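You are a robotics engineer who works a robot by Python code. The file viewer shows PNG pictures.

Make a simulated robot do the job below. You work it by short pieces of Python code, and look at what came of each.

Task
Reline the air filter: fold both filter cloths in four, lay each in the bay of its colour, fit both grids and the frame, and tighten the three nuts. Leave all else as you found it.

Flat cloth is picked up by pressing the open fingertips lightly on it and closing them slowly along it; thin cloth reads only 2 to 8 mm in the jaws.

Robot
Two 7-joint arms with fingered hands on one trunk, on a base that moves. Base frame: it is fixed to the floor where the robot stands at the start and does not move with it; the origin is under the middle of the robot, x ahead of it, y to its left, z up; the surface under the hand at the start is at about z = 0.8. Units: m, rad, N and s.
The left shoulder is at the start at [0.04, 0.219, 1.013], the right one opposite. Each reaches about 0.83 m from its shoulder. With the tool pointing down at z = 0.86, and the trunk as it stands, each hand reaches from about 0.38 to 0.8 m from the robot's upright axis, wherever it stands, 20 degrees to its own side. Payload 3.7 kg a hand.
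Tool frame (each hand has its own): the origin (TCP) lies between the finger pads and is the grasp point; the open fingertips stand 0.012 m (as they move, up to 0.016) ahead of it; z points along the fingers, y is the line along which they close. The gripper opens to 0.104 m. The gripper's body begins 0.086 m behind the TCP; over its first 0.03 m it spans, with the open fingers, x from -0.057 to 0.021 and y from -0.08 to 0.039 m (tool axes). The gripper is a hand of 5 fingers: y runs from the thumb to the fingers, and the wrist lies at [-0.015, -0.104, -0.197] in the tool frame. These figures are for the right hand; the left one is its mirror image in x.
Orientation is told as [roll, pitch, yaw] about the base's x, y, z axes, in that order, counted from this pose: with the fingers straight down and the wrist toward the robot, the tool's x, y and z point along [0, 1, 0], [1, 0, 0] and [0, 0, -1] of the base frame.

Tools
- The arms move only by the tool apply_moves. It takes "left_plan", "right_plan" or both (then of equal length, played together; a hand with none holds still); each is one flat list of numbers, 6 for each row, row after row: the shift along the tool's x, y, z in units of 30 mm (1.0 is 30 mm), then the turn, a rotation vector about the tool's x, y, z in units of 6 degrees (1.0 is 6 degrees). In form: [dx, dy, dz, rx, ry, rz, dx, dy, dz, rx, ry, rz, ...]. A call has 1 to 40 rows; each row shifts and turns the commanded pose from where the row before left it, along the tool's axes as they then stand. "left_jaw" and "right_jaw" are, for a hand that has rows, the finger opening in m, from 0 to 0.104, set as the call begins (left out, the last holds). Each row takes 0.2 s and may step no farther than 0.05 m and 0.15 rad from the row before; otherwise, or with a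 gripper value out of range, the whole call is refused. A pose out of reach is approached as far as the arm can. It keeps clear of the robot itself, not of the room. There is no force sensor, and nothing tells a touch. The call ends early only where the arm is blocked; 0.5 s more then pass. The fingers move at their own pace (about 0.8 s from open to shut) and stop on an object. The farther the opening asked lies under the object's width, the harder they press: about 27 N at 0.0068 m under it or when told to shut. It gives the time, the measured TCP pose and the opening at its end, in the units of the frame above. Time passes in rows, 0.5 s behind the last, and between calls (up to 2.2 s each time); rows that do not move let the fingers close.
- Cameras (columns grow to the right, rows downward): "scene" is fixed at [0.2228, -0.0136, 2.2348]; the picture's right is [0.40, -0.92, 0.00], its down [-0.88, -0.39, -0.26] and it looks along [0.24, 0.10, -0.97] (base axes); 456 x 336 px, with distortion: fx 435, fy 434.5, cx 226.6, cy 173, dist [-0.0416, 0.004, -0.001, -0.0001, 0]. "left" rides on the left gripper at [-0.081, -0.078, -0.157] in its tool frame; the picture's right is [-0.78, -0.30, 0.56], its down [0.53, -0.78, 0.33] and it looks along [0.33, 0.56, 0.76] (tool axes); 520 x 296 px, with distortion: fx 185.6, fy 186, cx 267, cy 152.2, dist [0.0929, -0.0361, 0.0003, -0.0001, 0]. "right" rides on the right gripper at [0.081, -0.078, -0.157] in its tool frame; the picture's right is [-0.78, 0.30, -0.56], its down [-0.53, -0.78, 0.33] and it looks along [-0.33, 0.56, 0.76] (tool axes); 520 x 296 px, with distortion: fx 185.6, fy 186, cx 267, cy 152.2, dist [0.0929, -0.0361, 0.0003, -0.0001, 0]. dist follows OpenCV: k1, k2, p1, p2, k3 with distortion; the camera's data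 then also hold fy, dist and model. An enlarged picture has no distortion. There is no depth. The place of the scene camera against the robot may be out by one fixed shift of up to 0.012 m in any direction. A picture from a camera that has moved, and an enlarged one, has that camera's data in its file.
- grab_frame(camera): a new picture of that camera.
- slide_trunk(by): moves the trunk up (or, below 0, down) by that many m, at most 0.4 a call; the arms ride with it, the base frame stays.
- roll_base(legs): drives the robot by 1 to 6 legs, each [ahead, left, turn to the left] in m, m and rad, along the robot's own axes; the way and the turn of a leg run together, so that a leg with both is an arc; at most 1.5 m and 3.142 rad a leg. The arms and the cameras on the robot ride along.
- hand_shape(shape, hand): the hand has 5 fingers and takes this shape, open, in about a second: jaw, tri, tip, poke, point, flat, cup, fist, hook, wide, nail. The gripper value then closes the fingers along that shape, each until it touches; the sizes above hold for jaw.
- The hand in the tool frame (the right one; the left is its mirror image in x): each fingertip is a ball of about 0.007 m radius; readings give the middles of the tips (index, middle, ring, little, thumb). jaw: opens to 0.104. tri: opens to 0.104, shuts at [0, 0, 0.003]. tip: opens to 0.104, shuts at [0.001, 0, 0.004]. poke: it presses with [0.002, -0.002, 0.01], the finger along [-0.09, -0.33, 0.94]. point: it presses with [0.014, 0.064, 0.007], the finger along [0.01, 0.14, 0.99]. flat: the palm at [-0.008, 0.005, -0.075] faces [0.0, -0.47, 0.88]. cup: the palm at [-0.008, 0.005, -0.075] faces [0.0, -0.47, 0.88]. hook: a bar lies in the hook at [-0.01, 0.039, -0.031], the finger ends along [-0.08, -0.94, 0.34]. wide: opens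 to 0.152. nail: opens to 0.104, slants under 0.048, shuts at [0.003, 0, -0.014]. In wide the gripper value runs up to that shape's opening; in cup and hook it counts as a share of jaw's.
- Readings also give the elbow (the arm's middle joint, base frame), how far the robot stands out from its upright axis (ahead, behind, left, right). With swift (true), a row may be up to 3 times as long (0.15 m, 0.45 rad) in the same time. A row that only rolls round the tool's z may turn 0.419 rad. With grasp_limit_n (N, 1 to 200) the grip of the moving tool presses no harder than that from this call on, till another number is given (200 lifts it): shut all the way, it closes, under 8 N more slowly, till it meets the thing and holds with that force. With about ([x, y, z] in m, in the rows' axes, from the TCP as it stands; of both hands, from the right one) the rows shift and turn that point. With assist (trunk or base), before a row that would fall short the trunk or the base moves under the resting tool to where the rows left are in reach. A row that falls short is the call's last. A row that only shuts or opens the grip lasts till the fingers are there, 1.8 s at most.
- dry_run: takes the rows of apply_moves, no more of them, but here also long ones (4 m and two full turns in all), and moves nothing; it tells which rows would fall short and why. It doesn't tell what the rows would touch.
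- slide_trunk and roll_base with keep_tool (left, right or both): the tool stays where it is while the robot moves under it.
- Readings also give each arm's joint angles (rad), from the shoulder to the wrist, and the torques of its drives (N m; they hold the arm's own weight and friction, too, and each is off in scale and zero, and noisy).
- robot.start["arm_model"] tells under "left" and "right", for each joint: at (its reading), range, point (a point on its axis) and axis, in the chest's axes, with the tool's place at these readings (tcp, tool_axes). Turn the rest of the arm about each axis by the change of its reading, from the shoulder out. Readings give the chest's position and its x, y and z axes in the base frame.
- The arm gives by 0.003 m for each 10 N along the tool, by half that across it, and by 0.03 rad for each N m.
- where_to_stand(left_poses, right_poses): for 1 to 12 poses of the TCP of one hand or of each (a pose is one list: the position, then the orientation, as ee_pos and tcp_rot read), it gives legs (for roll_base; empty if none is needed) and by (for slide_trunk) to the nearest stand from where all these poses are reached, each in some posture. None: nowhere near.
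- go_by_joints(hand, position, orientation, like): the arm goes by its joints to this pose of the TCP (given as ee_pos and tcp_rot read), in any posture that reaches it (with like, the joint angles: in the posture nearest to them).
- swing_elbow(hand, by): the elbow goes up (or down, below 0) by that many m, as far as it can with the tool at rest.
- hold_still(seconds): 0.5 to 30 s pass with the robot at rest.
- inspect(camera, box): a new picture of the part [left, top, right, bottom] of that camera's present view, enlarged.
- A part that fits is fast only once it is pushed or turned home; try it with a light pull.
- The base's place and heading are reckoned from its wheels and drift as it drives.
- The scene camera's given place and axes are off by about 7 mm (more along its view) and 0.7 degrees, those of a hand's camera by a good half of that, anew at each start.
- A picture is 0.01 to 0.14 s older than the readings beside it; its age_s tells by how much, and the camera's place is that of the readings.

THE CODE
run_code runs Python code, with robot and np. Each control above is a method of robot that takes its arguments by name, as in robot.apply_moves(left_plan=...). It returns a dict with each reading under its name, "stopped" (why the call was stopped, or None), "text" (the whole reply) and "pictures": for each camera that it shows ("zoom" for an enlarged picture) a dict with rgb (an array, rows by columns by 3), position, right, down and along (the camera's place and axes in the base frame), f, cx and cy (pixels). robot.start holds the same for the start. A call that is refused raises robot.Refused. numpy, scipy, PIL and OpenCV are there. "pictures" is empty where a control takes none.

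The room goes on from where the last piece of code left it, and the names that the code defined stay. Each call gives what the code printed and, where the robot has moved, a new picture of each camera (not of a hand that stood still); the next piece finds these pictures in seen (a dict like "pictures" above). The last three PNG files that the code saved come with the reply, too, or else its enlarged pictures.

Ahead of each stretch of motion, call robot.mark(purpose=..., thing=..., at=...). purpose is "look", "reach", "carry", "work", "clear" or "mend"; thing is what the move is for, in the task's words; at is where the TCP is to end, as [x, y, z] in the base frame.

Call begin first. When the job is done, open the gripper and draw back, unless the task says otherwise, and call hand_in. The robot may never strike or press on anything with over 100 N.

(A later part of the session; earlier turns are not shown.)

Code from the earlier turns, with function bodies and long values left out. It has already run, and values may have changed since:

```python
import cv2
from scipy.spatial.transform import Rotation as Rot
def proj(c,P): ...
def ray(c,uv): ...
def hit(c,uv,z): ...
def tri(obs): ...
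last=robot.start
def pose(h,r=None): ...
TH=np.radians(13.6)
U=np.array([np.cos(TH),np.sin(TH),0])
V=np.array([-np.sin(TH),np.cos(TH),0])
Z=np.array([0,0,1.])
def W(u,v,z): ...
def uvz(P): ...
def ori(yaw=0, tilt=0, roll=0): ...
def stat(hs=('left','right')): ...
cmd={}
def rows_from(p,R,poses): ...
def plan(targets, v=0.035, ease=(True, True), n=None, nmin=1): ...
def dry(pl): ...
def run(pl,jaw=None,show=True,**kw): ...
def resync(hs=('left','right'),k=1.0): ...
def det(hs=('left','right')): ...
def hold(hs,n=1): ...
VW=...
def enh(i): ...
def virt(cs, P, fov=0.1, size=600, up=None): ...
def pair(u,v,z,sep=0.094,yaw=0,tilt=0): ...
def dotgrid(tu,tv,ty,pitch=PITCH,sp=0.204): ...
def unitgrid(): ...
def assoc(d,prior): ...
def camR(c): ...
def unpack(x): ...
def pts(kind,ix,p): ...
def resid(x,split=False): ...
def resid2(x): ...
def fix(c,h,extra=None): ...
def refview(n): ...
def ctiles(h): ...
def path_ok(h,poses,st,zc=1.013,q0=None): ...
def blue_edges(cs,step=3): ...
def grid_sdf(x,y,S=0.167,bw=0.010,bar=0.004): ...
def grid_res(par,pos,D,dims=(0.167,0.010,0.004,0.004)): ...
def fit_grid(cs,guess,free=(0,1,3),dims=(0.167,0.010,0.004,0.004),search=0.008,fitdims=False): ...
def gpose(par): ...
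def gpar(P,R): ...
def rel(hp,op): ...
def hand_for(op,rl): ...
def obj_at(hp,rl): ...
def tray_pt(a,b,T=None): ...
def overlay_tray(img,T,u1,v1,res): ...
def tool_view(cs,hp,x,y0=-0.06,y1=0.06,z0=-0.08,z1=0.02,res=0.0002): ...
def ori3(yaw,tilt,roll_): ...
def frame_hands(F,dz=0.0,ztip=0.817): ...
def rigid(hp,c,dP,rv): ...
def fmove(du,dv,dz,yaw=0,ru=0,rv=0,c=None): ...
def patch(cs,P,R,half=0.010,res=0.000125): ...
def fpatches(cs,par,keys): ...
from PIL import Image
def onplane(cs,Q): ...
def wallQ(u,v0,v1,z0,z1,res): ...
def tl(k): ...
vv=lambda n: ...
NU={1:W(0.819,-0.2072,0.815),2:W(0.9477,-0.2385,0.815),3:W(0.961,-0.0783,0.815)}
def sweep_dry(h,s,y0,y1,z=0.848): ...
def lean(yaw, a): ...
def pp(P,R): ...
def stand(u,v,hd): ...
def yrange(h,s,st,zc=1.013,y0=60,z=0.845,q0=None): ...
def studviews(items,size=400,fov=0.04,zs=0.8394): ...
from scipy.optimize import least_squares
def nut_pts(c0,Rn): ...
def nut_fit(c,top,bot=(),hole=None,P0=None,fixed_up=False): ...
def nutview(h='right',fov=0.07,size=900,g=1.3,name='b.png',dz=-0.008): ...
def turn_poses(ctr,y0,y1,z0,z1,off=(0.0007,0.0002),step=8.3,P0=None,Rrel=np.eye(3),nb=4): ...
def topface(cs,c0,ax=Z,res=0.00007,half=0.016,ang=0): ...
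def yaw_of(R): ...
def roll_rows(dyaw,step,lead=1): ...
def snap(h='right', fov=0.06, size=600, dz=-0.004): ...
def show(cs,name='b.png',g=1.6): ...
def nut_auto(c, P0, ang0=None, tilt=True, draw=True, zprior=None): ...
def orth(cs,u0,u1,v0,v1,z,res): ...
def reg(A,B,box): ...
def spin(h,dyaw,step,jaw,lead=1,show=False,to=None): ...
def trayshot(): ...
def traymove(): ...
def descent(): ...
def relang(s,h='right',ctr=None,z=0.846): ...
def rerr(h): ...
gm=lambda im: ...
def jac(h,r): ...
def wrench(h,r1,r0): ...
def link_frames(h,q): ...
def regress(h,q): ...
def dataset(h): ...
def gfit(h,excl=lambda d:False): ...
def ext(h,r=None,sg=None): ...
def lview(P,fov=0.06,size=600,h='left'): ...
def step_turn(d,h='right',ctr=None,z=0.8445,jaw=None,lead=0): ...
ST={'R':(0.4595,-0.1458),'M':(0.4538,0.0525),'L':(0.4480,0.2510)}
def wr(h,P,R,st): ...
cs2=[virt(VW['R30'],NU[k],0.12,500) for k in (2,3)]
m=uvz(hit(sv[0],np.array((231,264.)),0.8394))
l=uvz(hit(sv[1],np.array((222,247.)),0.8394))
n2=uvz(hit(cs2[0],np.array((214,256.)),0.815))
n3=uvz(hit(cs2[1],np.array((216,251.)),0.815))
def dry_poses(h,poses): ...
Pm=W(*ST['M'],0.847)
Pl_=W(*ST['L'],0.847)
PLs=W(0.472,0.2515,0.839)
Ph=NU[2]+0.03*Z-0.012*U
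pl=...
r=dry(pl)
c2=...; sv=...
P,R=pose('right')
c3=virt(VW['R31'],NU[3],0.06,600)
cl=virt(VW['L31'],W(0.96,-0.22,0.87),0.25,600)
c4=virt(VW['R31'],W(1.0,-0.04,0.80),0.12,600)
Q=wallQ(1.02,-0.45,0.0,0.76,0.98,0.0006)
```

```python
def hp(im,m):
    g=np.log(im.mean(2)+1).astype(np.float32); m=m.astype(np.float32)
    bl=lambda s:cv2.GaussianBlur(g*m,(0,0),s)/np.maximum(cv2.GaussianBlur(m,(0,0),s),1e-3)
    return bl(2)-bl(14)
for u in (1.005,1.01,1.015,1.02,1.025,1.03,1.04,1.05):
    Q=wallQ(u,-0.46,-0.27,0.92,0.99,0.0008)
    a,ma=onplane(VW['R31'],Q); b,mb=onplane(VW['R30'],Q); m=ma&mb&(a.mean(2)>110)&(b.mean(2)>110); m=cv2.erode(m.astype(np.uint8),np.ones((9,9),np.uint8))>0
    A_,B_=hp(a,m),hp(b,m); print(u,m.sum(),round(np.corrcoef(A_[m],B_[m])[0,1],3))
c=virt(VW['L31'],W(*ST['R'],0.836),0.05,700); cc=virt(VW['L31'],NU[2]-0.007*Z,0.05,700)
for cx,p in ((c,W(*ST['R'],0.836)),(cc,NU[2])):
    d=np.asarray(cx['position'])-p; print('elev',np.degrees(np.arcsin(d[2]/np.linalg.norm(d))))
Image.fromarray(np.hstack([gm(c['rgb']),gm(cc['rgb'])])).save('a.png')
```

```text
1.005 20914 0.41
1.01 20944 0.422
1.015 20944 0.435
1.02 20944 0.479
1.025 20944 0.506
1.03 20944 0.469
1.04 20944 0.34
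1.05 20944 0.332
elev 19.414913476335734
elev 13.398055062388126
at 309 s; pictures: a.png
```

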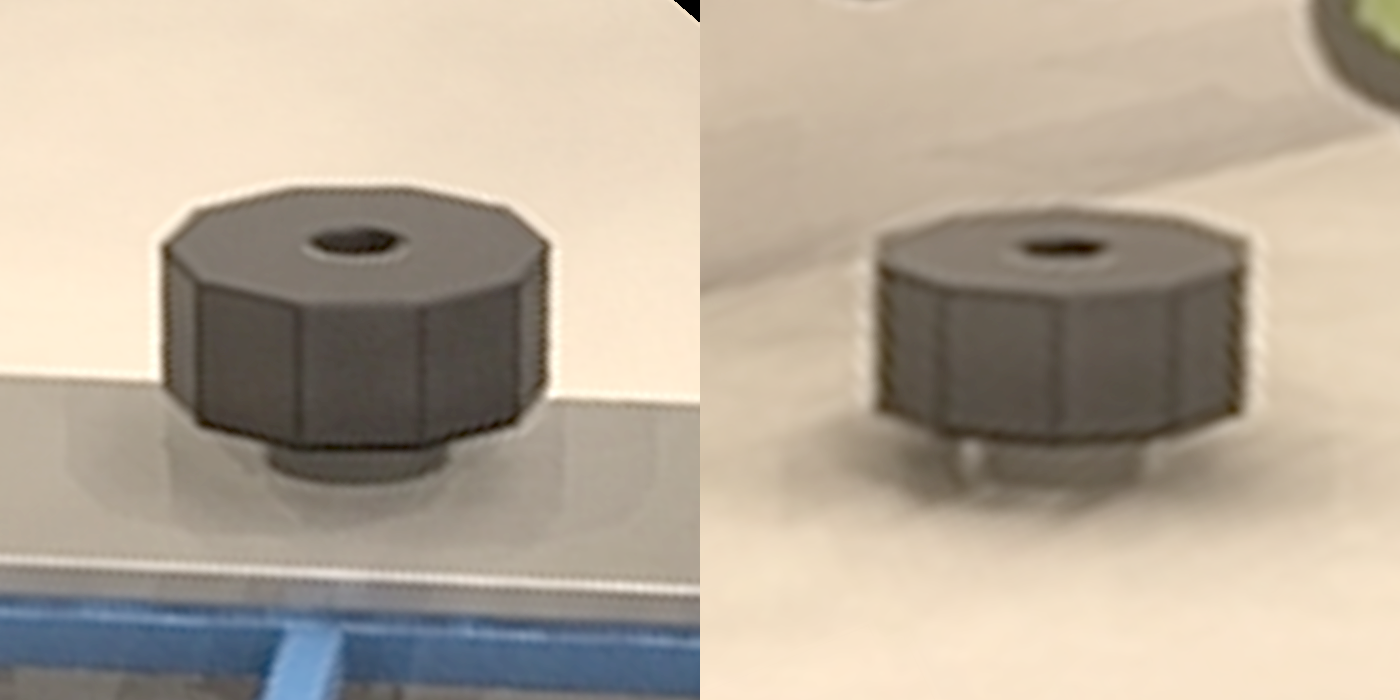

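```python
Pg=W(0.9468,-0.2283,0.816); Pl,Rl=cmd['left']
pl=plan({'right':[(Pg+0.016*Z-0.002*U,ori(-14.5)),(Pg,ori(-14.5))],'left':[(Pl-0.005*Z,Rl),(Pl-0.009*Z,Rl)]},v=0.014)
print(len(pl['right']))
run(pl); print(ext('right'),ext('left'))
s0=snap(); x=nut_auto(s0,NU[2],tilt=False); P,R=pose('right'); print('in tool',(R.T@(W(*x[:3])-P)).round(4))
run(hold(['right'],2),jaw={'right':0.0195}); det(['right'])
s1=snap(); x=nut_auto(s1,NU[2],tilt=False); P,R=pose('right'); print('in tool',(R.T@(W(*x[:3])-P)).round(4))
show([s0,s1])
```

```text
4
t 310.0 base [0.1532, -0.0926, 0.944] chest [0.1556, -0.0909, 1.0105]
  left uvz [0.4728 0.2511 0.8411] w 0.0062  err(uvz mm) [ 0.8 -0.4  7.1] rot [ 0.2 -0.1  0.1]
  right uvz [ 0.9476 -0.2303  0.8147] w 0.0431  err(uvz mm) [ 0.8 -2.  -1.3] rot [0.1 0.3 0. ]
F [0.4 0.2 0.2] Mz 0.05 (+-0.09) F [  2.4  -3.1 -12.2] Mz 0.01 (+-0.09)
nut top [ 0.9483 -0.2292  0.8164] tilt [0. 0.] ang 25.5 score 6.16
in tool [ 0.0012  0.0004 -0.0017]
t 311.7 base [0.1532, -0.0926, 0.944] chest [0.1558, -0.0911, 1.0105]
  left uvz [0.4751 0.2504 0.8408] w 0.0061  err(uvz mm) [ 3.1 -1.1  6.8] rot [ 0.  -0.2  0.1]
  right uvz [ 0.9468 -0.2306  0.8143] w 0.0209  err(uvz mm) [ 0.  -2.3 -1.7] rot [0.1 0.3 0. ]
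right fk [ 0.9463 -0.2312  0.8152] tq [13.6, -4.75, 5.81, -1.25, -0.55, 0.31, 0.04] tips [[0.0091, 0.0184, 0.0045], [-0.0094, 0.015, 0.0031], [-0.0254, -0.0072, -0.0618], [-0.0366, -0.0077, -0.068], [-0.0005, -0.016, 0.002]]
nut top [ 0.9482 -0.2287  0.8159] tilt [0. 0.] ang 30.3 score 4.22
in tool [ 0.0022  0.0008 -0.0016]
at 312 s; pictures: scene, right, b.png
```

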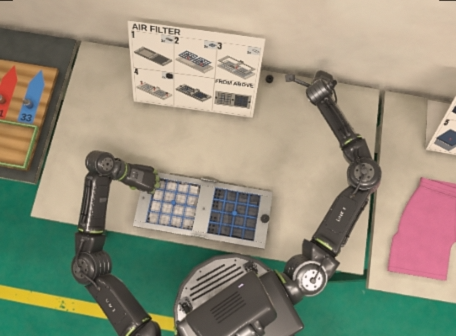

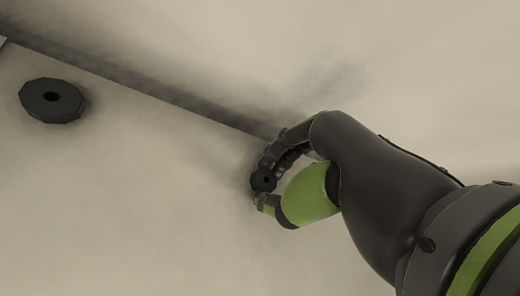

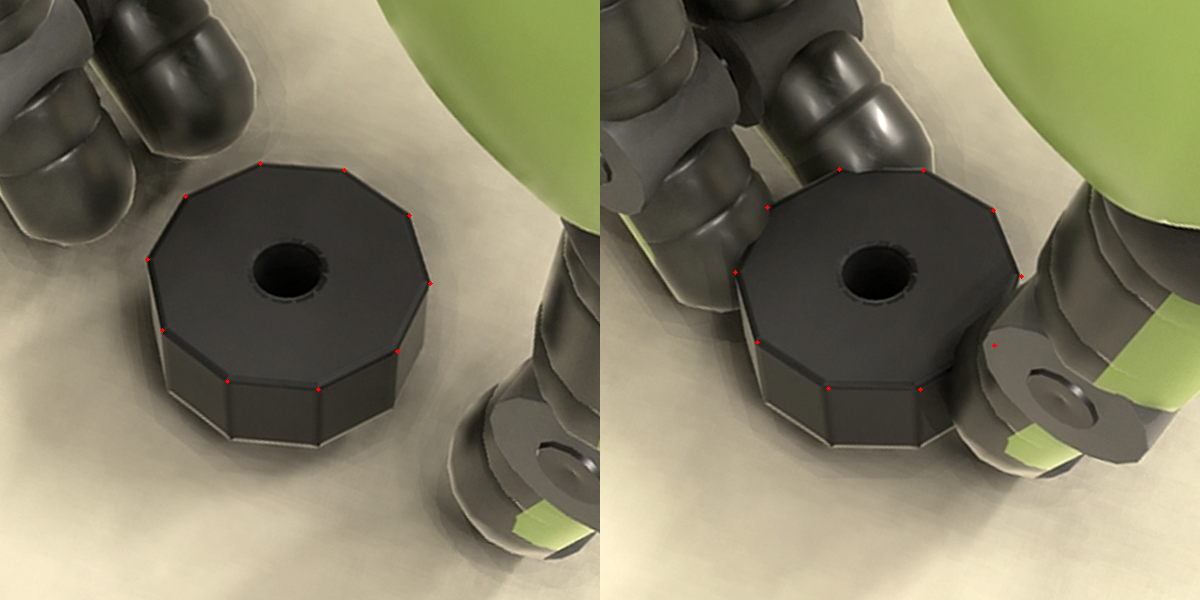

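```python
Pm=W(*ST['M'],0.847)
Y0=196
base=[(Pg+0.018*Z-0.003*U,ori(-14.5)),(W(0.88,-0.21,0.868),ori(-5)),(W(0.70,-0.11,0.895),ori(65)),(W(0.54,0.0,0.895),ori(140)),(W(*ST['M'],0.877),ori(Y0))]
dry_poses('right',base+[(Pm,ori(y)) for y in list(range(Y0,-76,-17))])
pl=plan({'right':base},v=0.044); print(len(pl['right']))
r=dry(pl)
if 'every row is in reach' in r['text']:
    robot.mark(purpose='carry',thing='second nut',at=[float(x) for x in Pm])
    run(pl); det(['right']); print(last['right_joint angles'])
    cn=snap(fov=0.07,size=800,dz=-0.015); P,R=pose('right'); x=nut_auto(cn,P+0.0016*Z+0.002*R[:,0],tilt=True); print('in tool',(R.T@(W(*x[:3])-P)).round(4))
    lv=lview(W(*ST['M'],0.858),0.08,800)
    show([cn,lv],g=1.3)
```

```text
right every row is in reach
31
every row is in reach
right fingertips at the last pose, as now bent (base frame): [[0.416, 0.144, 0.873], [0.41, 0.161, 0.874], [0.422, 0.186, 0.939], [0.417, 0.196, 0.945], [0.442, 0.169, 0.875]]
t 319.1 base [0.1532, -0.0926, 0.944] chest [0.1544, -0.0898, 1.0093]
  left uvz [0.4733 0.2509 0.8416] w 0.0043  err(uvz mm) [ 1.3 -0.6  7.6] rot [ 0.1 -0.3  0.1]
  right uvz [0.4551 0.0551 0.8773] w 0.0223  err(uvz mm) [ 2.2 -1.3  0.3] rot [ 0.2  0.1 -0.3]
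right fk [0.4541 0.0546 0.8775] tq [14.81, -0.72, 6.6, -1.0, 0.73, -0.11, 0.01] tips [[0.0077, 0.0188, 0.0035], [-0.0079, 0.0159, 0.0032], [-0.0254, -0.0039, -0.0653], [-0.037, -0.0049, -0.0702], [0.0005, -0.0178, 0.0019]]
[1.848, 0.522, -1.745, 1.648, 2.454, -1.55, -1.632]
nut top [0.4556 0.0518 0.8795] tilt [ 2.3 -2.1] ang 19.7 score 5.18
in tool [ 0.0034  0.0004 -0.0023]
at 319 s; pictures: scene, right, b.png
```

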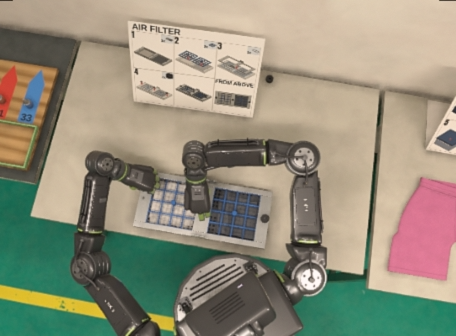

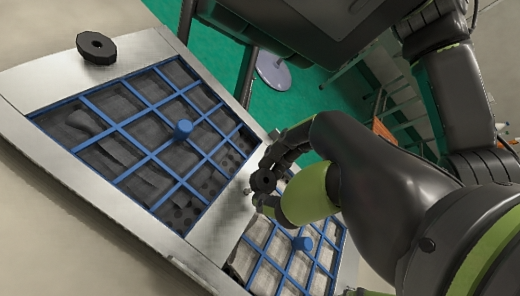

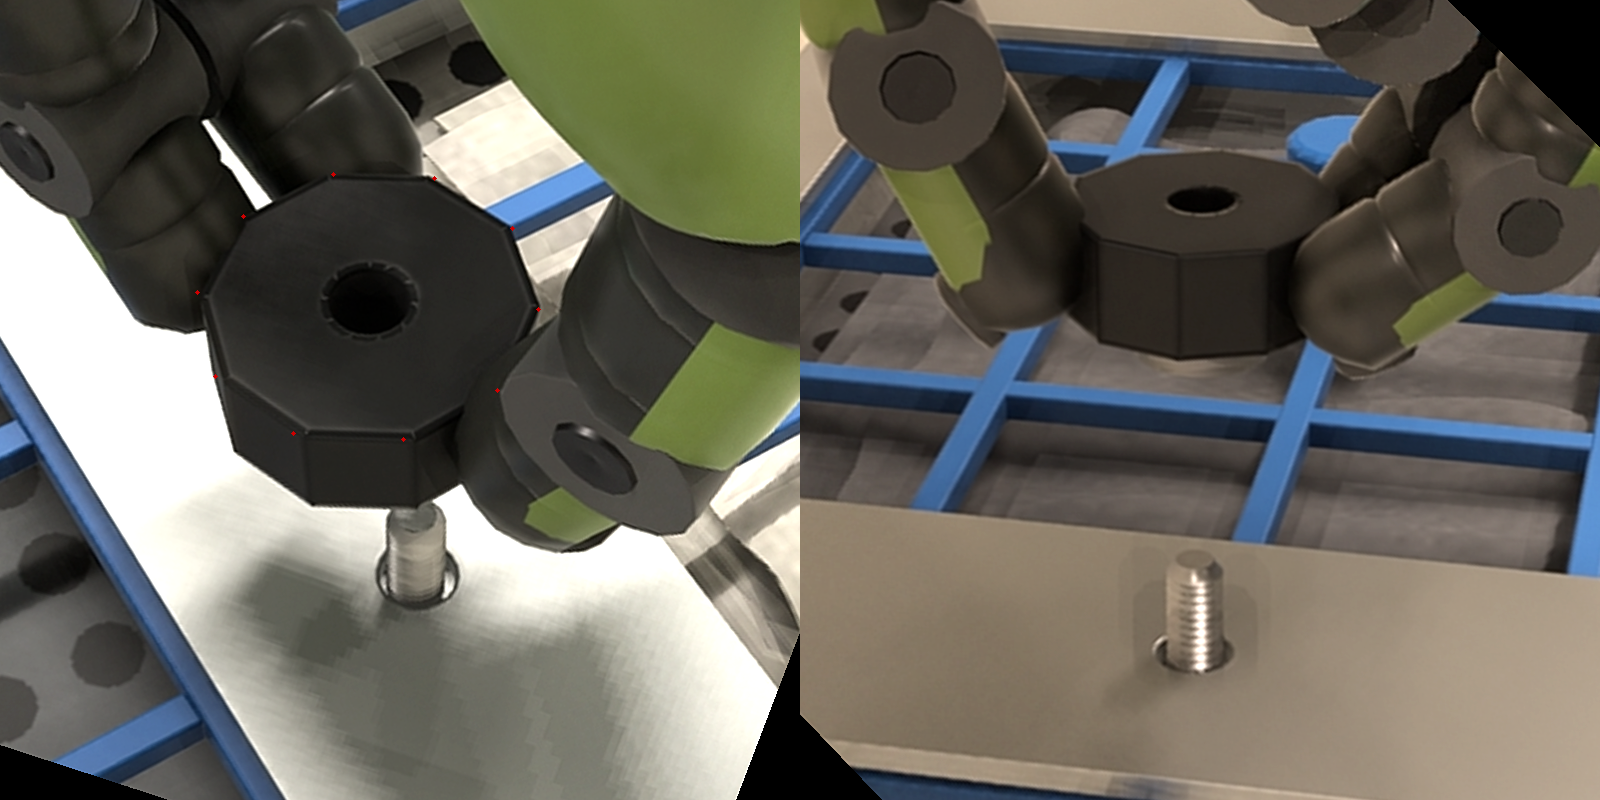

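```python
def nut_fit2(obs,P0,ax0=Z):
    # obs: list of (cam, top pts, bottom pts, hole)
    def frame(x):
        R0=Rot.align_vectors([ax0],[Z])[0].as_matrix()
        return Rot.from_rotvec(x[3]*U+x[4]*V).as_matrix()@R0@Rot.from_euler('z',TH+x[5]).as_matrix()
    def res(x):
        Rn=frame(x); c0=W(*x[:3]); a=np.radians(36*np.arange(10)); ring=np.c_[0.0139*np.cos(a),0.0139*np.sin(a),np.zeros(10)]
        T=c0+(ring-[0,0,0.0002])@Rn.T; B=c0+(ring-[0,0,0.0104])@Rn.T; o=[]
        for k,(c,top,bot,hole) in enumerate(obs):
            sh=x[6:8] if k else 0
            t=proj(c,T)+sh; b=proj(c,B)+sh
            for p in top: d=t-p; o.append(d[np.argmin((d**2).sum(1))])
            for p in bot: d=b-p; o.append(d[np.argmin((d**2).sum(1))])
            if hole is not None: o.append(proj(c,c0)+sh-hole)
        return np.r_[np.concatenate(o),x[6:8]/10,(x[:3]-uvz(P0))/0.003]
    best=None
    for a in np.radians((0,9,18,27)):
        s=least_squares(res,np.r_[uvz(P0),0,0,a,0,0],x_scale=[.001,.001,.001,.02,.02,.02,5,5],loss='soft_l1',f_scale=2)
        if best is None or s.cost<best.cost: best=s
    x=best.x; ax=frame(x)[:,2]; print('top',x[:3].round(4),'axis',uvz(ax).round(3),'ang',round(np.degrees(x[5])%36,1),'shift',x[6:].round(0),'rms',np.sqrt((best.fun**2).mean()).round(2))
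    return W(*x[:3]),ax
oR=(cn,[(338,177),(432,180),(511,230),(538,310),(413,433),(308,432),(229,378),(206,295)],[(313,504),(416,506),(236,450)],np.array((370,301.)))
oL=(lv,[(298,240),(380,255),(470,252),(415,152)],[(300,342),(378,358),(468,354)],np.array((403,200.)))
P0=W(*x[:3])
nut_fit2([oR],P0); c0,ax=nut_fit2([oR,oL],P0)
pn,e=tri([(cn,np.array((370,301.))),(lv,np.array((403,200.)))]); ps,e2=tri([(cn,np.array((415,520.))),(lv,np.array((395,559.)))]); pb,e3=tri([(cn,np.array((418,575.))),(lv,np.array((393,652.)))])
print(uvz(pn).round(4),e,uvz(ps).round(4),e2,uvz(pb).round(4),e3)
print('boss',uvz(pn-0.016*ax).round(4),'tool z',uvz(pose('right')[1][:,2]).round(3))
```

```text
top [0.4536 0.0533 0.8762] axis [-0.021 -0.014  1.   ] ang 21.7 shift [0. 0.] rms 1.72
top [0.4536 0.0533 0.8761] axis [-0.005 -0.02   1.   ] ang 21.9 shift [  3. -21.] rms 2.61
[0.454  0.0525 0.8778] [0.0005139521952849083, 0.0005139521952849296] [0.4538 0.057  0.8395] [0.0005604575445923262, 0.0005604575445923276] [0.4539 0.0574 0.8286] [0.0004891516463265866, 0.0004891516463267256]
boss [0.4541 0.0528 0.8618] tool z [-0.001  0.004 -1.   ]
at 319 s; pictures: none, as the robot has not moved
```

```python
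p0=uvz(cmd['right'][0]); tu,tv=p0[0]-0.0003,p0[1]+0.004
pl=plan({'right':[(W(tu,tv,0.865),ori(Y0)),(W(tu,tv,0.8465),ori(Y0))]},v=0.007)
print(len(pl['right']))
run(pl); det(['right']); print(ext('right'))
cn=snap(fov=0.07,size=800); P,R=pose('right'); x=nut_auto(cn,P+0.0016*Z+0.002*R[:,0],tilt=True); print('in tool',(R.T@(W(*x[:3])-P)).round(4))
lv=lview(W(*ST['M'],0.84),0.06,800)
show([cn,lv],g=1.3)
```

```text
7
t 321.0 base [0.1532, -0.0926, 0.944] chest [0.1544, -0.0898, 1.0094]
  left uvz [0.4734 0.2505 0.8416] w 0.0044  err(uvz mm) [ 1.4 -1.   7.6] rot [ 0.1 -0.3 -0. ]
  right uvz [0.4529 0.0587 0.8479] w 0.021  err(uvz mm) [ 0.3 -1.7  1.4] rot [ 0.2  0.1 -0.3]
right fk [0.4538 0.0592 0.8486] tq [14.65, -0.95, 6.22, -0.62, 0.64, -0.34, 0.07] tips [[0.0099, 0.0185, 0.0041], [-0.0095, 0.0162, 0.0037], [-0.0254, -0.0039, -0.0653], [-0.037, -0.0049, -0.0702], [0.0008, -0.0169, 0.0027]]
F [-0.  -0.6 -0.4] Mz 0.02 (+-0.09)
nut top [0.4533 0.0566 0.8515] tilt [-0.3 -1.4] ang 25.0 score 4.74
in tool [ 0.0022  0.0002 -0.0036]
at 321 s; pictures: scene, right, b.png
```

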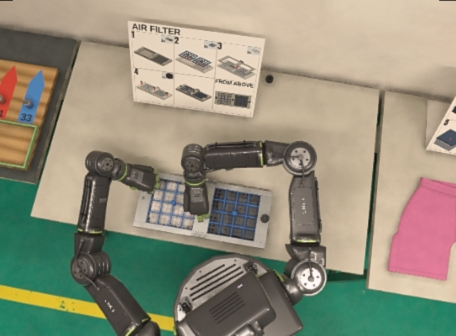

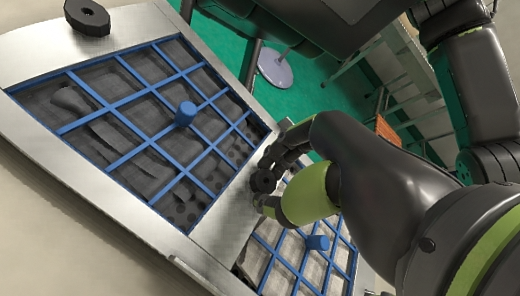

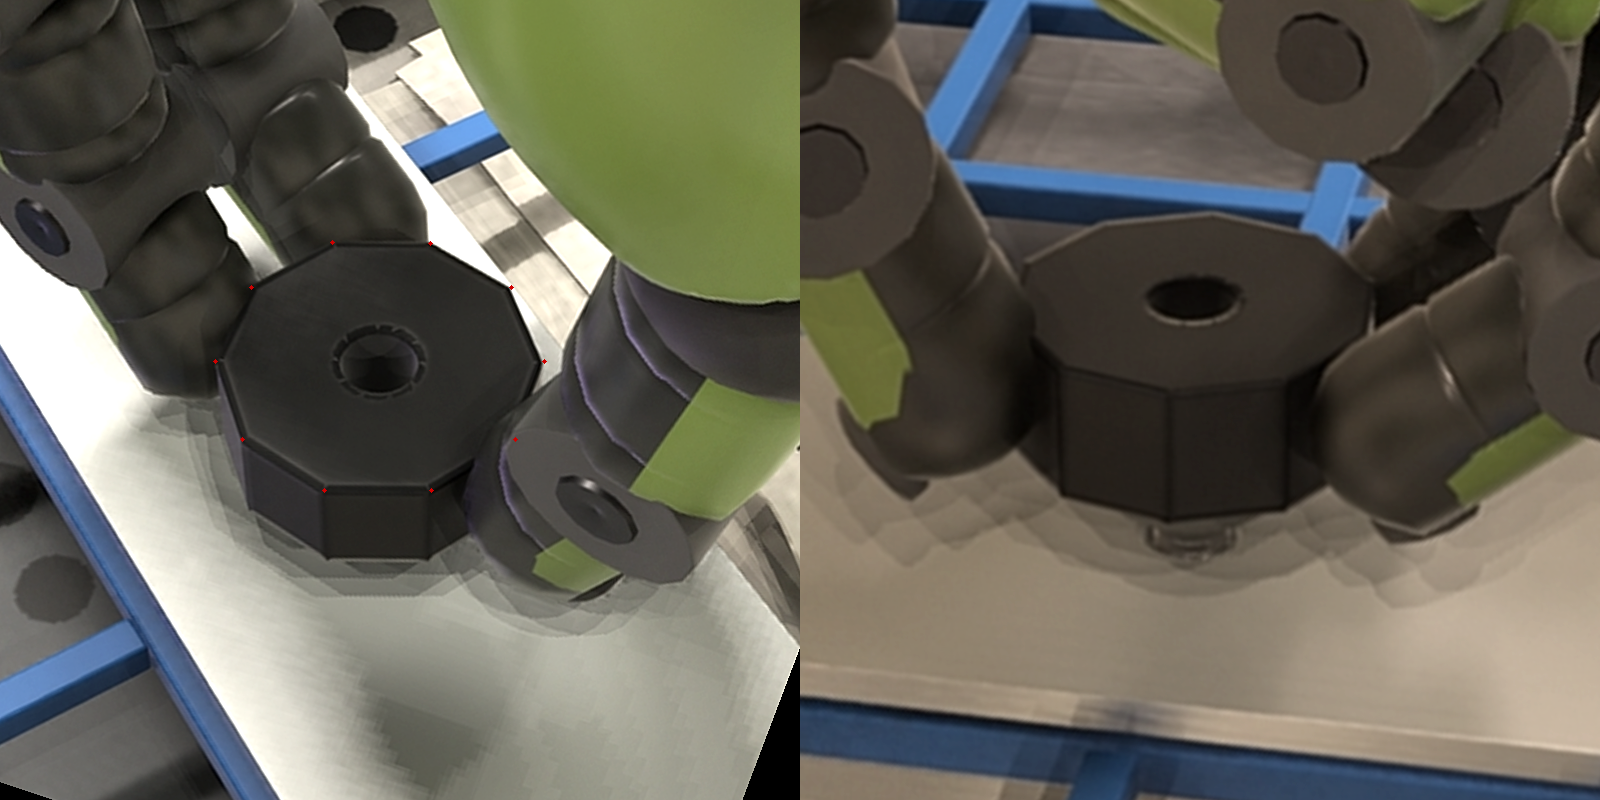

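```python
cmd['right']=(cmd['right'][0]+W(0.0008,-0.0016,0),cmd['right'][1])
CM=(0.4535,0.0568)
def side(P,h='left',fov=0.05,size=500): return lview(P,fov,size,h)
PM=W(*CM,0.84); sides=[side(PM)]
robot.mark(purpose='work',thing='second nut',at=[float(x) for x in W(*CM,0.843)])
ps=turn_poses(CM,Y0,Y0-270,0.8452,0.845,P0=cmd['right'][0],off=(0.0015,0.0),step=8.4)
pl={'right':[cmd['right']]+ps}; print(len(pl['right']))
r=dry(pl)
if 'every row is in reach' in r['text']:
    run(pl,jaw={'right':0.017}); print(ext('right'),ext('left'))
    s=snap(size=500); a,x=relang(s,ctr=CM,z=0.8485); P,R=pose('right'); print('rel',a,'in tool',(R.T@(W(*x[:3])-P)).round(4)); det(['right'])
    sides.append(side(PM)); show([s]+sides,g=1.4)
```

```text
35
every row is in reach
right fingertips at the last pose, as now bent (base frame): [[0.443, 0.151, 0.842], [0.427, 0.144, 0.842], [0.403, 0.153, 0.911], [0.392, 0.148, 0.917], [0.418, 0.177, 0.843]]
t 328.5 base [0.1532, -0.0926, 0.944] chest [0.1526, -0.0894, 1.0111]
  left uvz [0.473  0.2505 0.8412] w 0.0064  err(uvz mm) [ 1.  -1.   7.2] rot [-0.  -0.5 -0.1]
  right uvz [0.4499 0.0566 0.8474] w 0.0198  err(uvz mm) [-2.1  0.2  2.4] rot [-0.  -0.2 -0.1]
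F [ 4.2  1.  -2.4] Mz -0.04 (+-0.08) F [ -0.5   0.5 -12.2] Mz 0.08 (+-0.09)
nut top [0.453  0.0575 0.8488] tilt [0. 0.] ang 7.3 score 4.73
rel 9.3 in tool [ 0.0032 -0.     -0.0014]
right fk [0.4501 0.0568 0.8474] tq [11.82, 3.39, 0.16, -3.72, -0.88, -0.63, 0.24] tips [[0.0079, 0.0165, 0.0039], [-0.0091, 0.0146, 0.0038], [-0.0264, -0.0042, -0.0655], [-0.0376, -0.0046, -0.0701], [0.0008, -0.0169, 0.0027]]
at 329 s; pictures: scene, right, b.png
```

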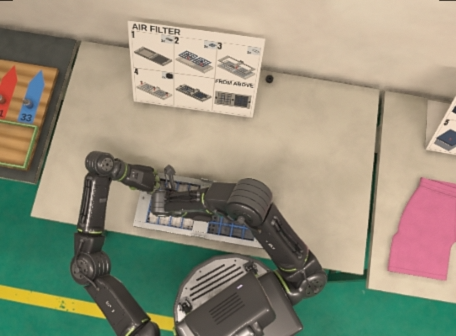

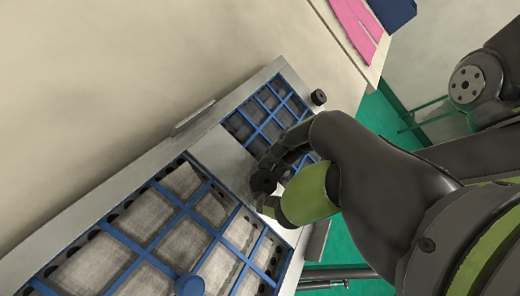

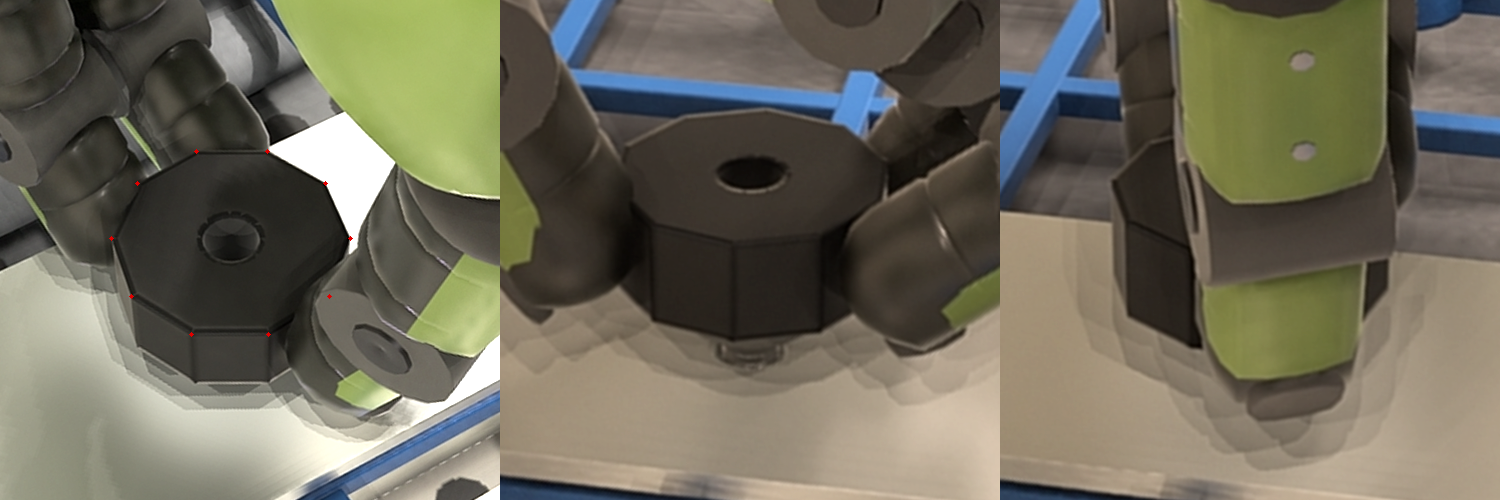

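```python
print(last['right_joint angles'])
zc=0.8448; sides=sides[:1]; snaps=[]
for k in range(4):
    spin('right',257 if k==0 else 252,18,0.039,1,to=W(CM[0]+0.0005,CM[1],zc)); sides.append(side(PM))
    spin('right',-257 if k==0 else -252,9.5,0.017,2); s=snap(size=400); snaps.append(s)
    a,x=relang(s,ctr=CM,z=0.8485-0.0007*(k+1)); P,R=pose('right')
    print('yaw',round(yaw_of(cmd['right'][1])),'rel',a,'in tool',(R.T@(W(*x[:3])-P)).round(4),ext('right'),rerr('right'),last['right_fingertips'][4],last['stopped'])
    zc-=0.0006
    if last['stopped'] or abs(last['right_fingertips'][4][0])>0.0035: break
show(snaps,'a.png',1.4); 
Image.fromarray(np.clip(np.hstack([c['rgb'][:,90:410] for c in sides])*1.4,0,255).astype(np.uint8)).save('b.png')
```

```text
[2.414, -0.173, -2.456, 1.707, 2.573, -1.449, 3.018]
nut top [0.4543 0.0583 0.8499] tilt [0. 0.] ang 18.8 score 4.38
yaw -74 rel 20.8 in tool [ 0.0007 -0.0007 -0.003 ] F [ 3.3  1.5 -0.1] Mz 0.01 (+-0.08) [ 0. -0.  0.] [-0.0004, -0.0187, 0.0031] None
nut top [0.4524 0.0583 0.8478] tilt [0. 0.] ang 2.2 score 4.62
yaw -74 rel 4.2 in tool [-0.0012 -0.0014 -0.0017] F [3.  0.8 1.5] Mz -0.03 (+-0.08) [ 0.  -0.1  0. ] [0.0003, -0.0183, 0.003] None
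nut top [0.454  0.0594 0.8482] tilt [0. 0.] ang 2.7 score 4.57
yaw -74 rel 4.7 in tool [ 0.0004 -0.0025 -0.0041] F [2.  2.3 1.9] Mz -0.03 (+-0.08) [-0.1  0.1  0.2] [0.0007, -0.0171, 0.0018] None
nut top [0.4534 0.0573 0.8483] tilt [0. 0.] ang 6.6 score 4.54
yaw -74 rel 8.6 in tool [-0.0007  0.0013 -0.0051] F [5.1 0.8 1.7] Mz -0.04 (+-0.08) [ 0.1 -0.1  0.5] [-0.0008, -0.0174, 0.0018] None
at 376 s; pictures: scene, right, left, a.png, b.png
```

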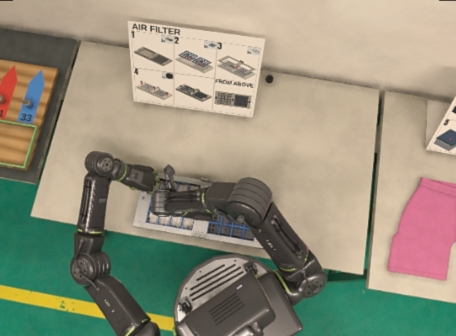

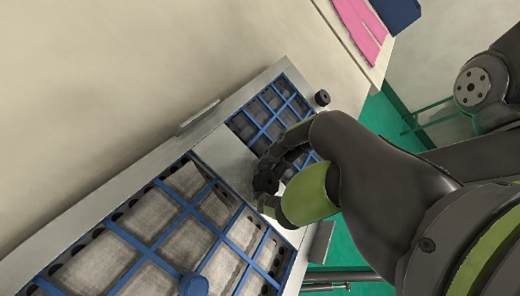

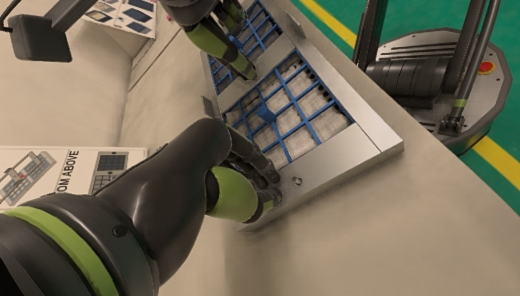

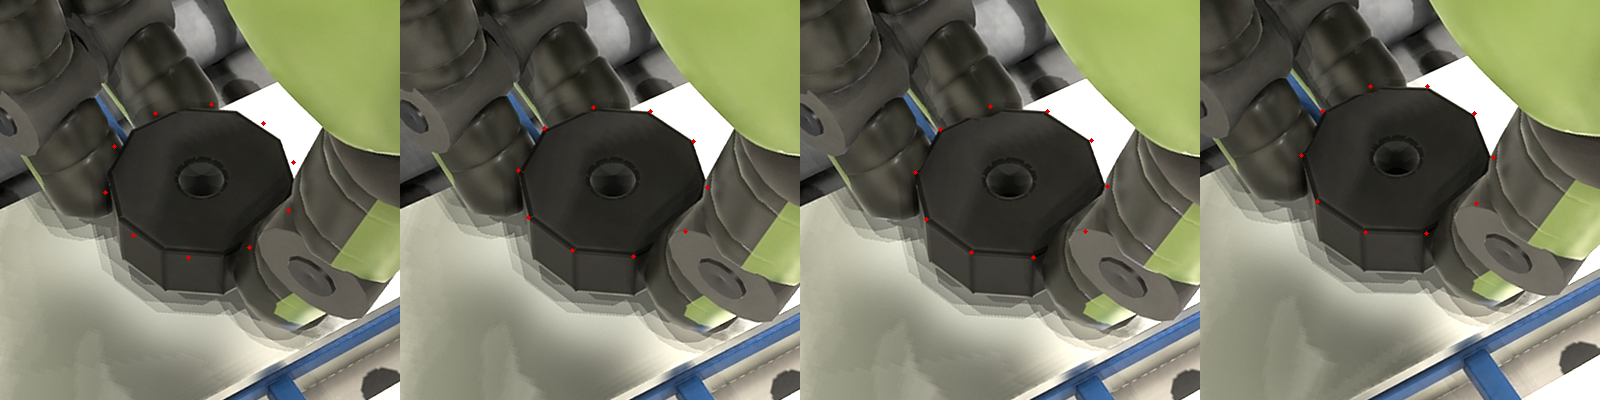

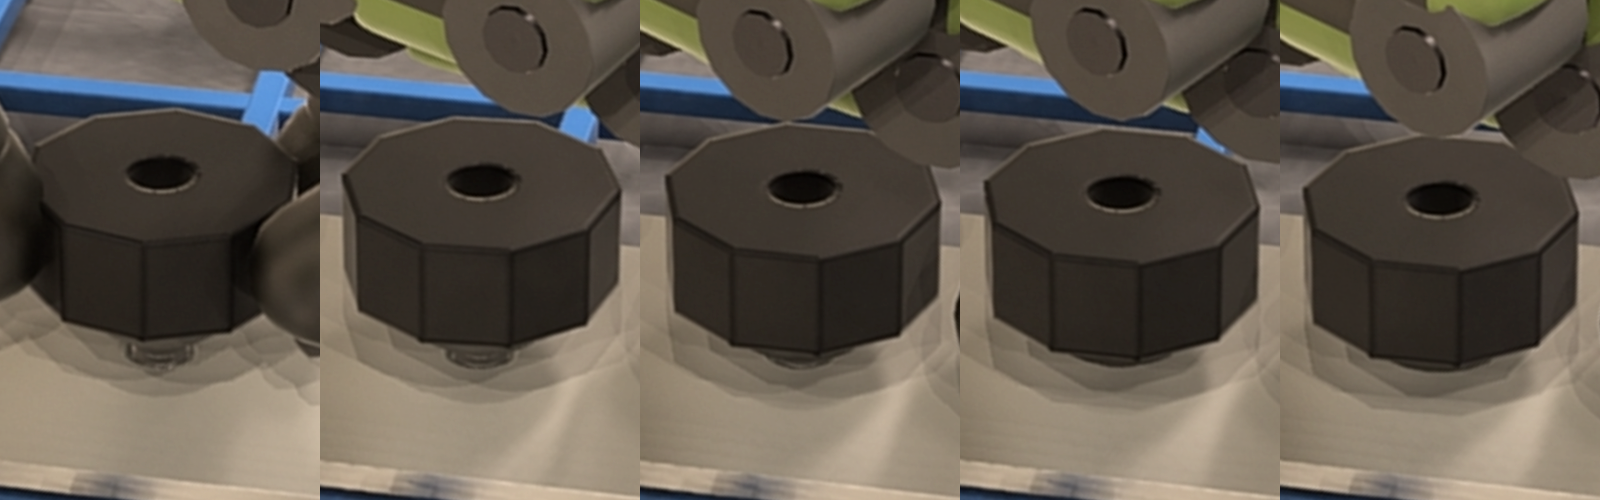

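```python
def hole_row(c):
    g=cv2.GaussianBlur(c['rgb'].mean(2).astype(np.float32),(0,0),5); sub=g[140:240,200:300]
    w=np.clip(np.percentile(sub,25)-sub,0,None)**2; ys,xs=np.mgrid[140:240,200:300]; return round(float((w*xs).sum()/w.sum()),1),round(float((w*ys).sum()/w.sum()),1)
zc=0.8432
spin('right',252,18,0.039,1,to=W(CM[0]+0.0003,CM[1],zc)); sides.append(side(PM))
spin('right',-252,9.5,0.017,2); s=snap(size=500)
a,x=relang(s,ctr=CM,z=0.845); print('rel',a,ext('right'),rerr('right'),last['right_fingertips'][4])
print([hole_row(c) for c in sides])
show([s,sides[-1]],g=1.4)
```

```text
nut top [0.4544 0.0576 0.8463] tilt [0. 0.] ang 32.0 score 3.98
rel 34.0 F [-2.1 -0.5  0.8] Mz -0.19 (+-0.08) [0.1 0.3 0.7] [-0.0013, -0.0165, 0.0027]
[(251.4, 171.6), (252.5, 178.9), (252.9, 185.7), (251.9, 190.7), (251.4, 197.0), (260.6, 201.3)]
at 388 s; pictures: scene, b.png
```

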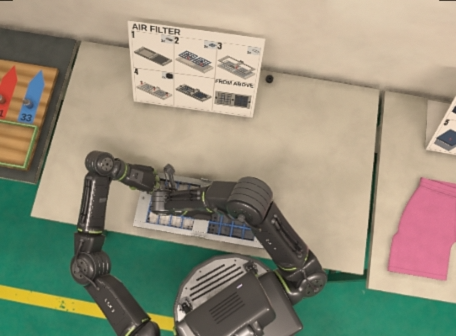

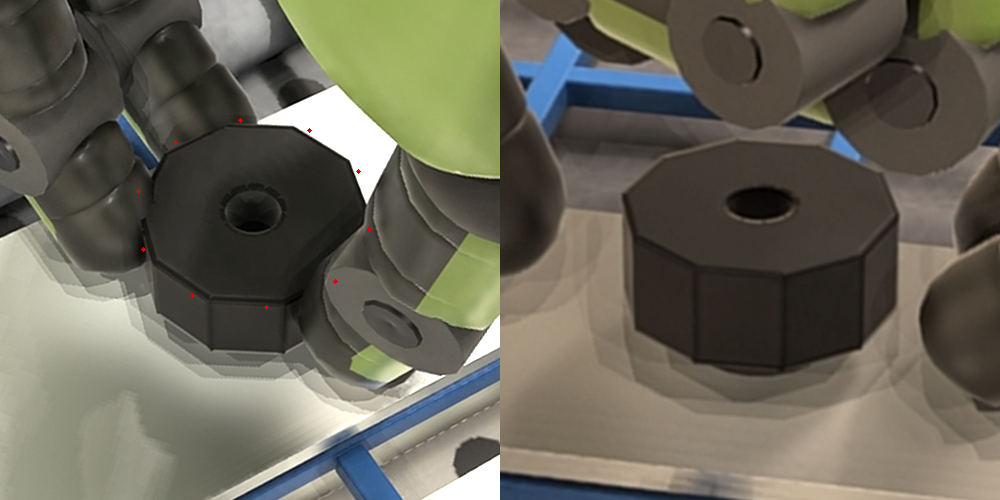

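```python
spin('right',126,18,0.039,1,to=W(CM[0],CM[1],0.8432)); 
sa=snap(); a,x=relang(sa,ctr=CM,z=0.8445); P,R=pose('right'); it=R.T@(W(*x[:3])-P); print('rel',a,'in tool',it.round(4)); stat(['right'])
sides.append(side(PM)); print(hole_row(sides[-1])); xs_=nut_auto(sides[-1],W(*CM,0.8445),tilt=False)
show([sa,side(PM,size=600)],g=1.4)
```

```text
nut top [0.4533 0.0562 0.8452] tilt [0. 0.] ang 5.2 score 7.21
rel 25.2 in tool [-0.0004 -0.0017 -0.0001]
t 390.8 base [0.1532, -0.0926, 0.944] chest [0.1533, -0.0911, 1.0101]
  right uvz [0.454  0.0578 0.8451] w 0.0396  err(uvz mm) [0.5 1.  1.9] rot [0.3 0.  0.8]
(256.4, 214.1)
nut top [0.4519 0.06   0.8444] tilt [0. 0.] ang 5.8 score 4.14
at 391 s; pictures: scene, right, b.png
```

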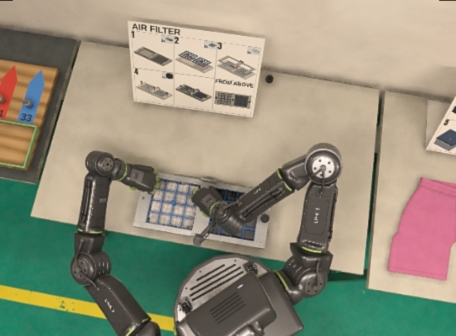

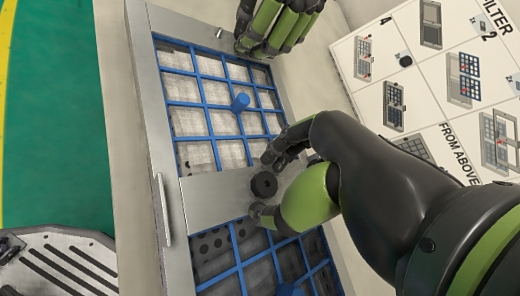

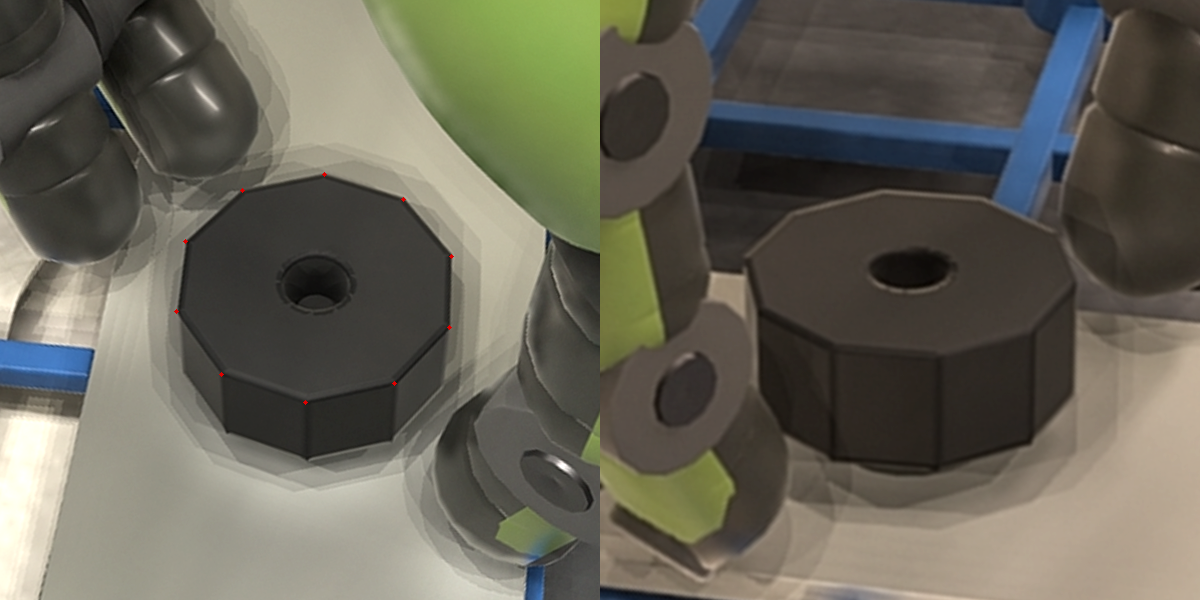

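```python
P,R=cmd['right']; Pc=P+R@np.array([-0.0017,-0.0014,0.0014])
run({'right':[(Pc,R)]},jaw={'right':0.024},show=False) if False else None
def tight_step(h,d,ctr,oh,jaw=None,lead=0,to=None):
    spin(h,d,7,jaw,lead,to=to); s=snap(h,size=450); P,R=pose(h)
    x=nut_auto(s,W(*ctr,0.8448),tilt=False); sv_=side(W(*ctr,0.84),oh,size=450)
    print('  yaw',round(yaw_of(cmd[h][1])),rerr(h),ext(h),'w',last[h+'_gripper_width'],[last[h+'_fingertips'][i] for i in (0,1,4)])
    return s,sv_,x
S1=[];S2=[]
for i,d in enumerate((-20,-20,-14)):
    s,sv_,x=tight_step('right',d,CM,'left',jaw=0.009 if i==0 else None,lead=2 if i==0 else 0,to=Pc if i==0 else None); S1.append(s); S2.append(sv_)
    t=last['right_fingertips']
    if t[4][0]>0.006 or min(t[0][1],t[1][1])<0.010: break
Image.fromarray(np.clip(np.vstack([np.hstack([c['rgb'] for c in S]) for S in (S1,S2)])*1.5,0,255).astype(np.uint8)).save('b.png')
```

```text
nut top [0.4518 0.0559 0.8459] tilt [0. 0.] ang 4.1 score 5.06
  yaw 32 [0.5 0.2 0.6] F [ 3.  -3.9  1.1] Mz -0.17 (+-0.08) w 0.0154 [[0.0097, 0.0143, 0.0043], [-0.0078, 0.0143, 0.0025], [-0.0051, -0.0169, 0.0021]]
nut top [0.4524 0.0581 0.8446] tilt [0. 0.] ang 32.6 score 5.07
  yaw 12 [ 0.1 -0.1  1. ] F [ 2.2 -2.4  1.1] Mz -0.38 (+-0.08) w 0.0146 [[0.0096, 0.0139, 0.0038], [-0.0069, 0.0149, 0.003], [-0.0063, -0.017, 0.002]]
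nut top [0.4516 0.0583 0.8458] tilt [0. 0.] ang 34.2 score 3.88
  yaw -2 [-0.2 -0.   1.1] F [1.5 6.  0.6] Mz -0.39 (+-0.08) w 0.0144 [[0.0086, 0.0155, 0.0033], [-0.0096, 0.0097, 0.0024], [-0.0049, -0.0159, 0.0024]]
at 394 s; pictures: scene, right, b.png
```

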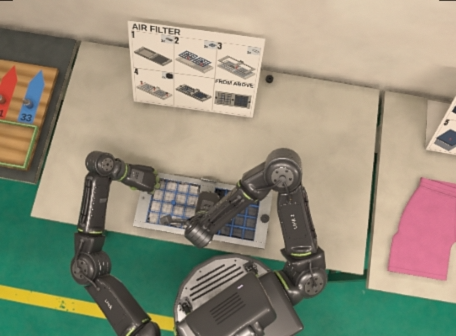

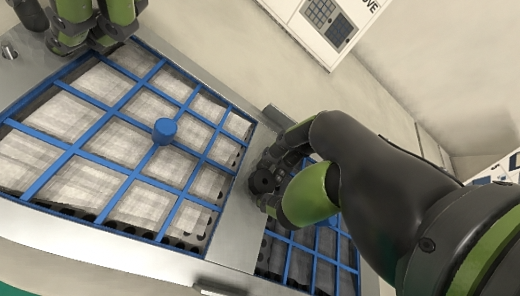

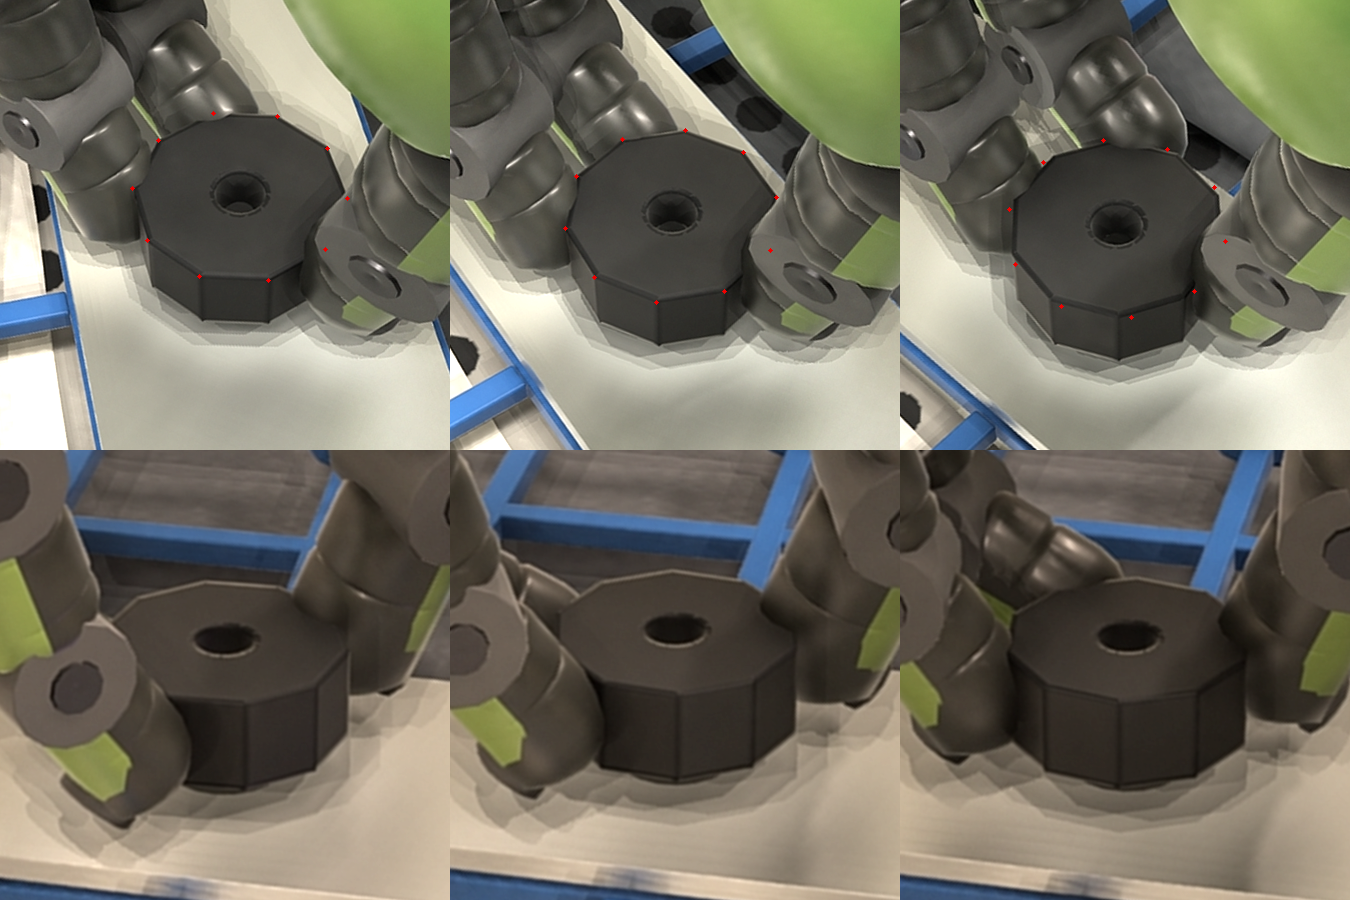

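```python
spin('right',46,18,0.037,1)
sa=snap(size=450); x=nut_auto(sa,W(*CM,0.8448),tilt=False); P,R=pose('right'); it=R.T@(W(*x[:3])-P); print('in tool',it.round(4),'rel',(np.degrees(x[5])-yaw_of(cmd['right'][1]))%36)
P,R=cmd['right']; d=np.clip(it-np.array([0.0008,0,-0.002]),-0.003,0.003); Pc=P+R@(d*[1,0.8,0.6])
S1=[sa];S2=[side(W(*CM,0.84),size=450)]
for i,d in enumerate((-20,-15,-12)):
    s,sv_,x=tight_step('right',d,CM,'left',jaw=0.008 if i==0 else None,lead=2 if i==0 else 0,to=Pc if i==0 else None); S1.append(s); S2.append(sv_)
    t=last['right_fingertips']
    if t[4][0]>0.006 or min(t[0][1],t[1][1])<0.010: break
Image.fromarray(np.clip(np.vstack([np.hstack([c['rgb'] for c in S]) for S in (S1,S2)])*1.5,0,255).astype(np.uint8)).save('b.png')
```

```text
nut top [0.4527 0.0574 0.8456] tilt [0. 0.] ang 29.9 score 6.56
in tool [ 0.0036  0.0008 -0.0025] rel 21.862888726352853
nut top [0.4521 0.0571 0.8468] tilt [0. 0.] ang 22.3 score 4.87
  yaw 24 [0.2 0.3 0.6] F [2.6 0.4 1.2] Mz -0.10 (+-0.08) w 0.0175 [[0.0097, 0.0126, 0.0034], [-0.0087, 0.0171, 0.003], [-0.0053, -0.0153, 0.0016]]
nut top [0.4511 0.0575 0.8456] tilt [0. 0.] ang 24.3 score 5.14
  yaw 9 [-0.   0.2  0.8] F [ 1.  -1.8  3. ] Mz -0.43 (+-0.08) w 0.0165 [[0.01, 0.0122, 0.003], [-0.0085, 0.0167, 0.003], [-0.0069, -0.0163, 0.0024]]
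nut top [0.4531 0.0575 0.8466] tilt [0. 0.] ang 18.5 score 4.15
  yaw -3 [0.4 0.3 1.1] F [ 1.1 -4.1  1.8] Mz -0.49 (+-0.08) w 0.0157 [[0.0087, 0.0131, 0.0037], [-0.0097, 0.0174, 0.0036], [-0.0069, -0.0163, 0.0024]]
at 400 s; pictures: scene, right, b.png
```

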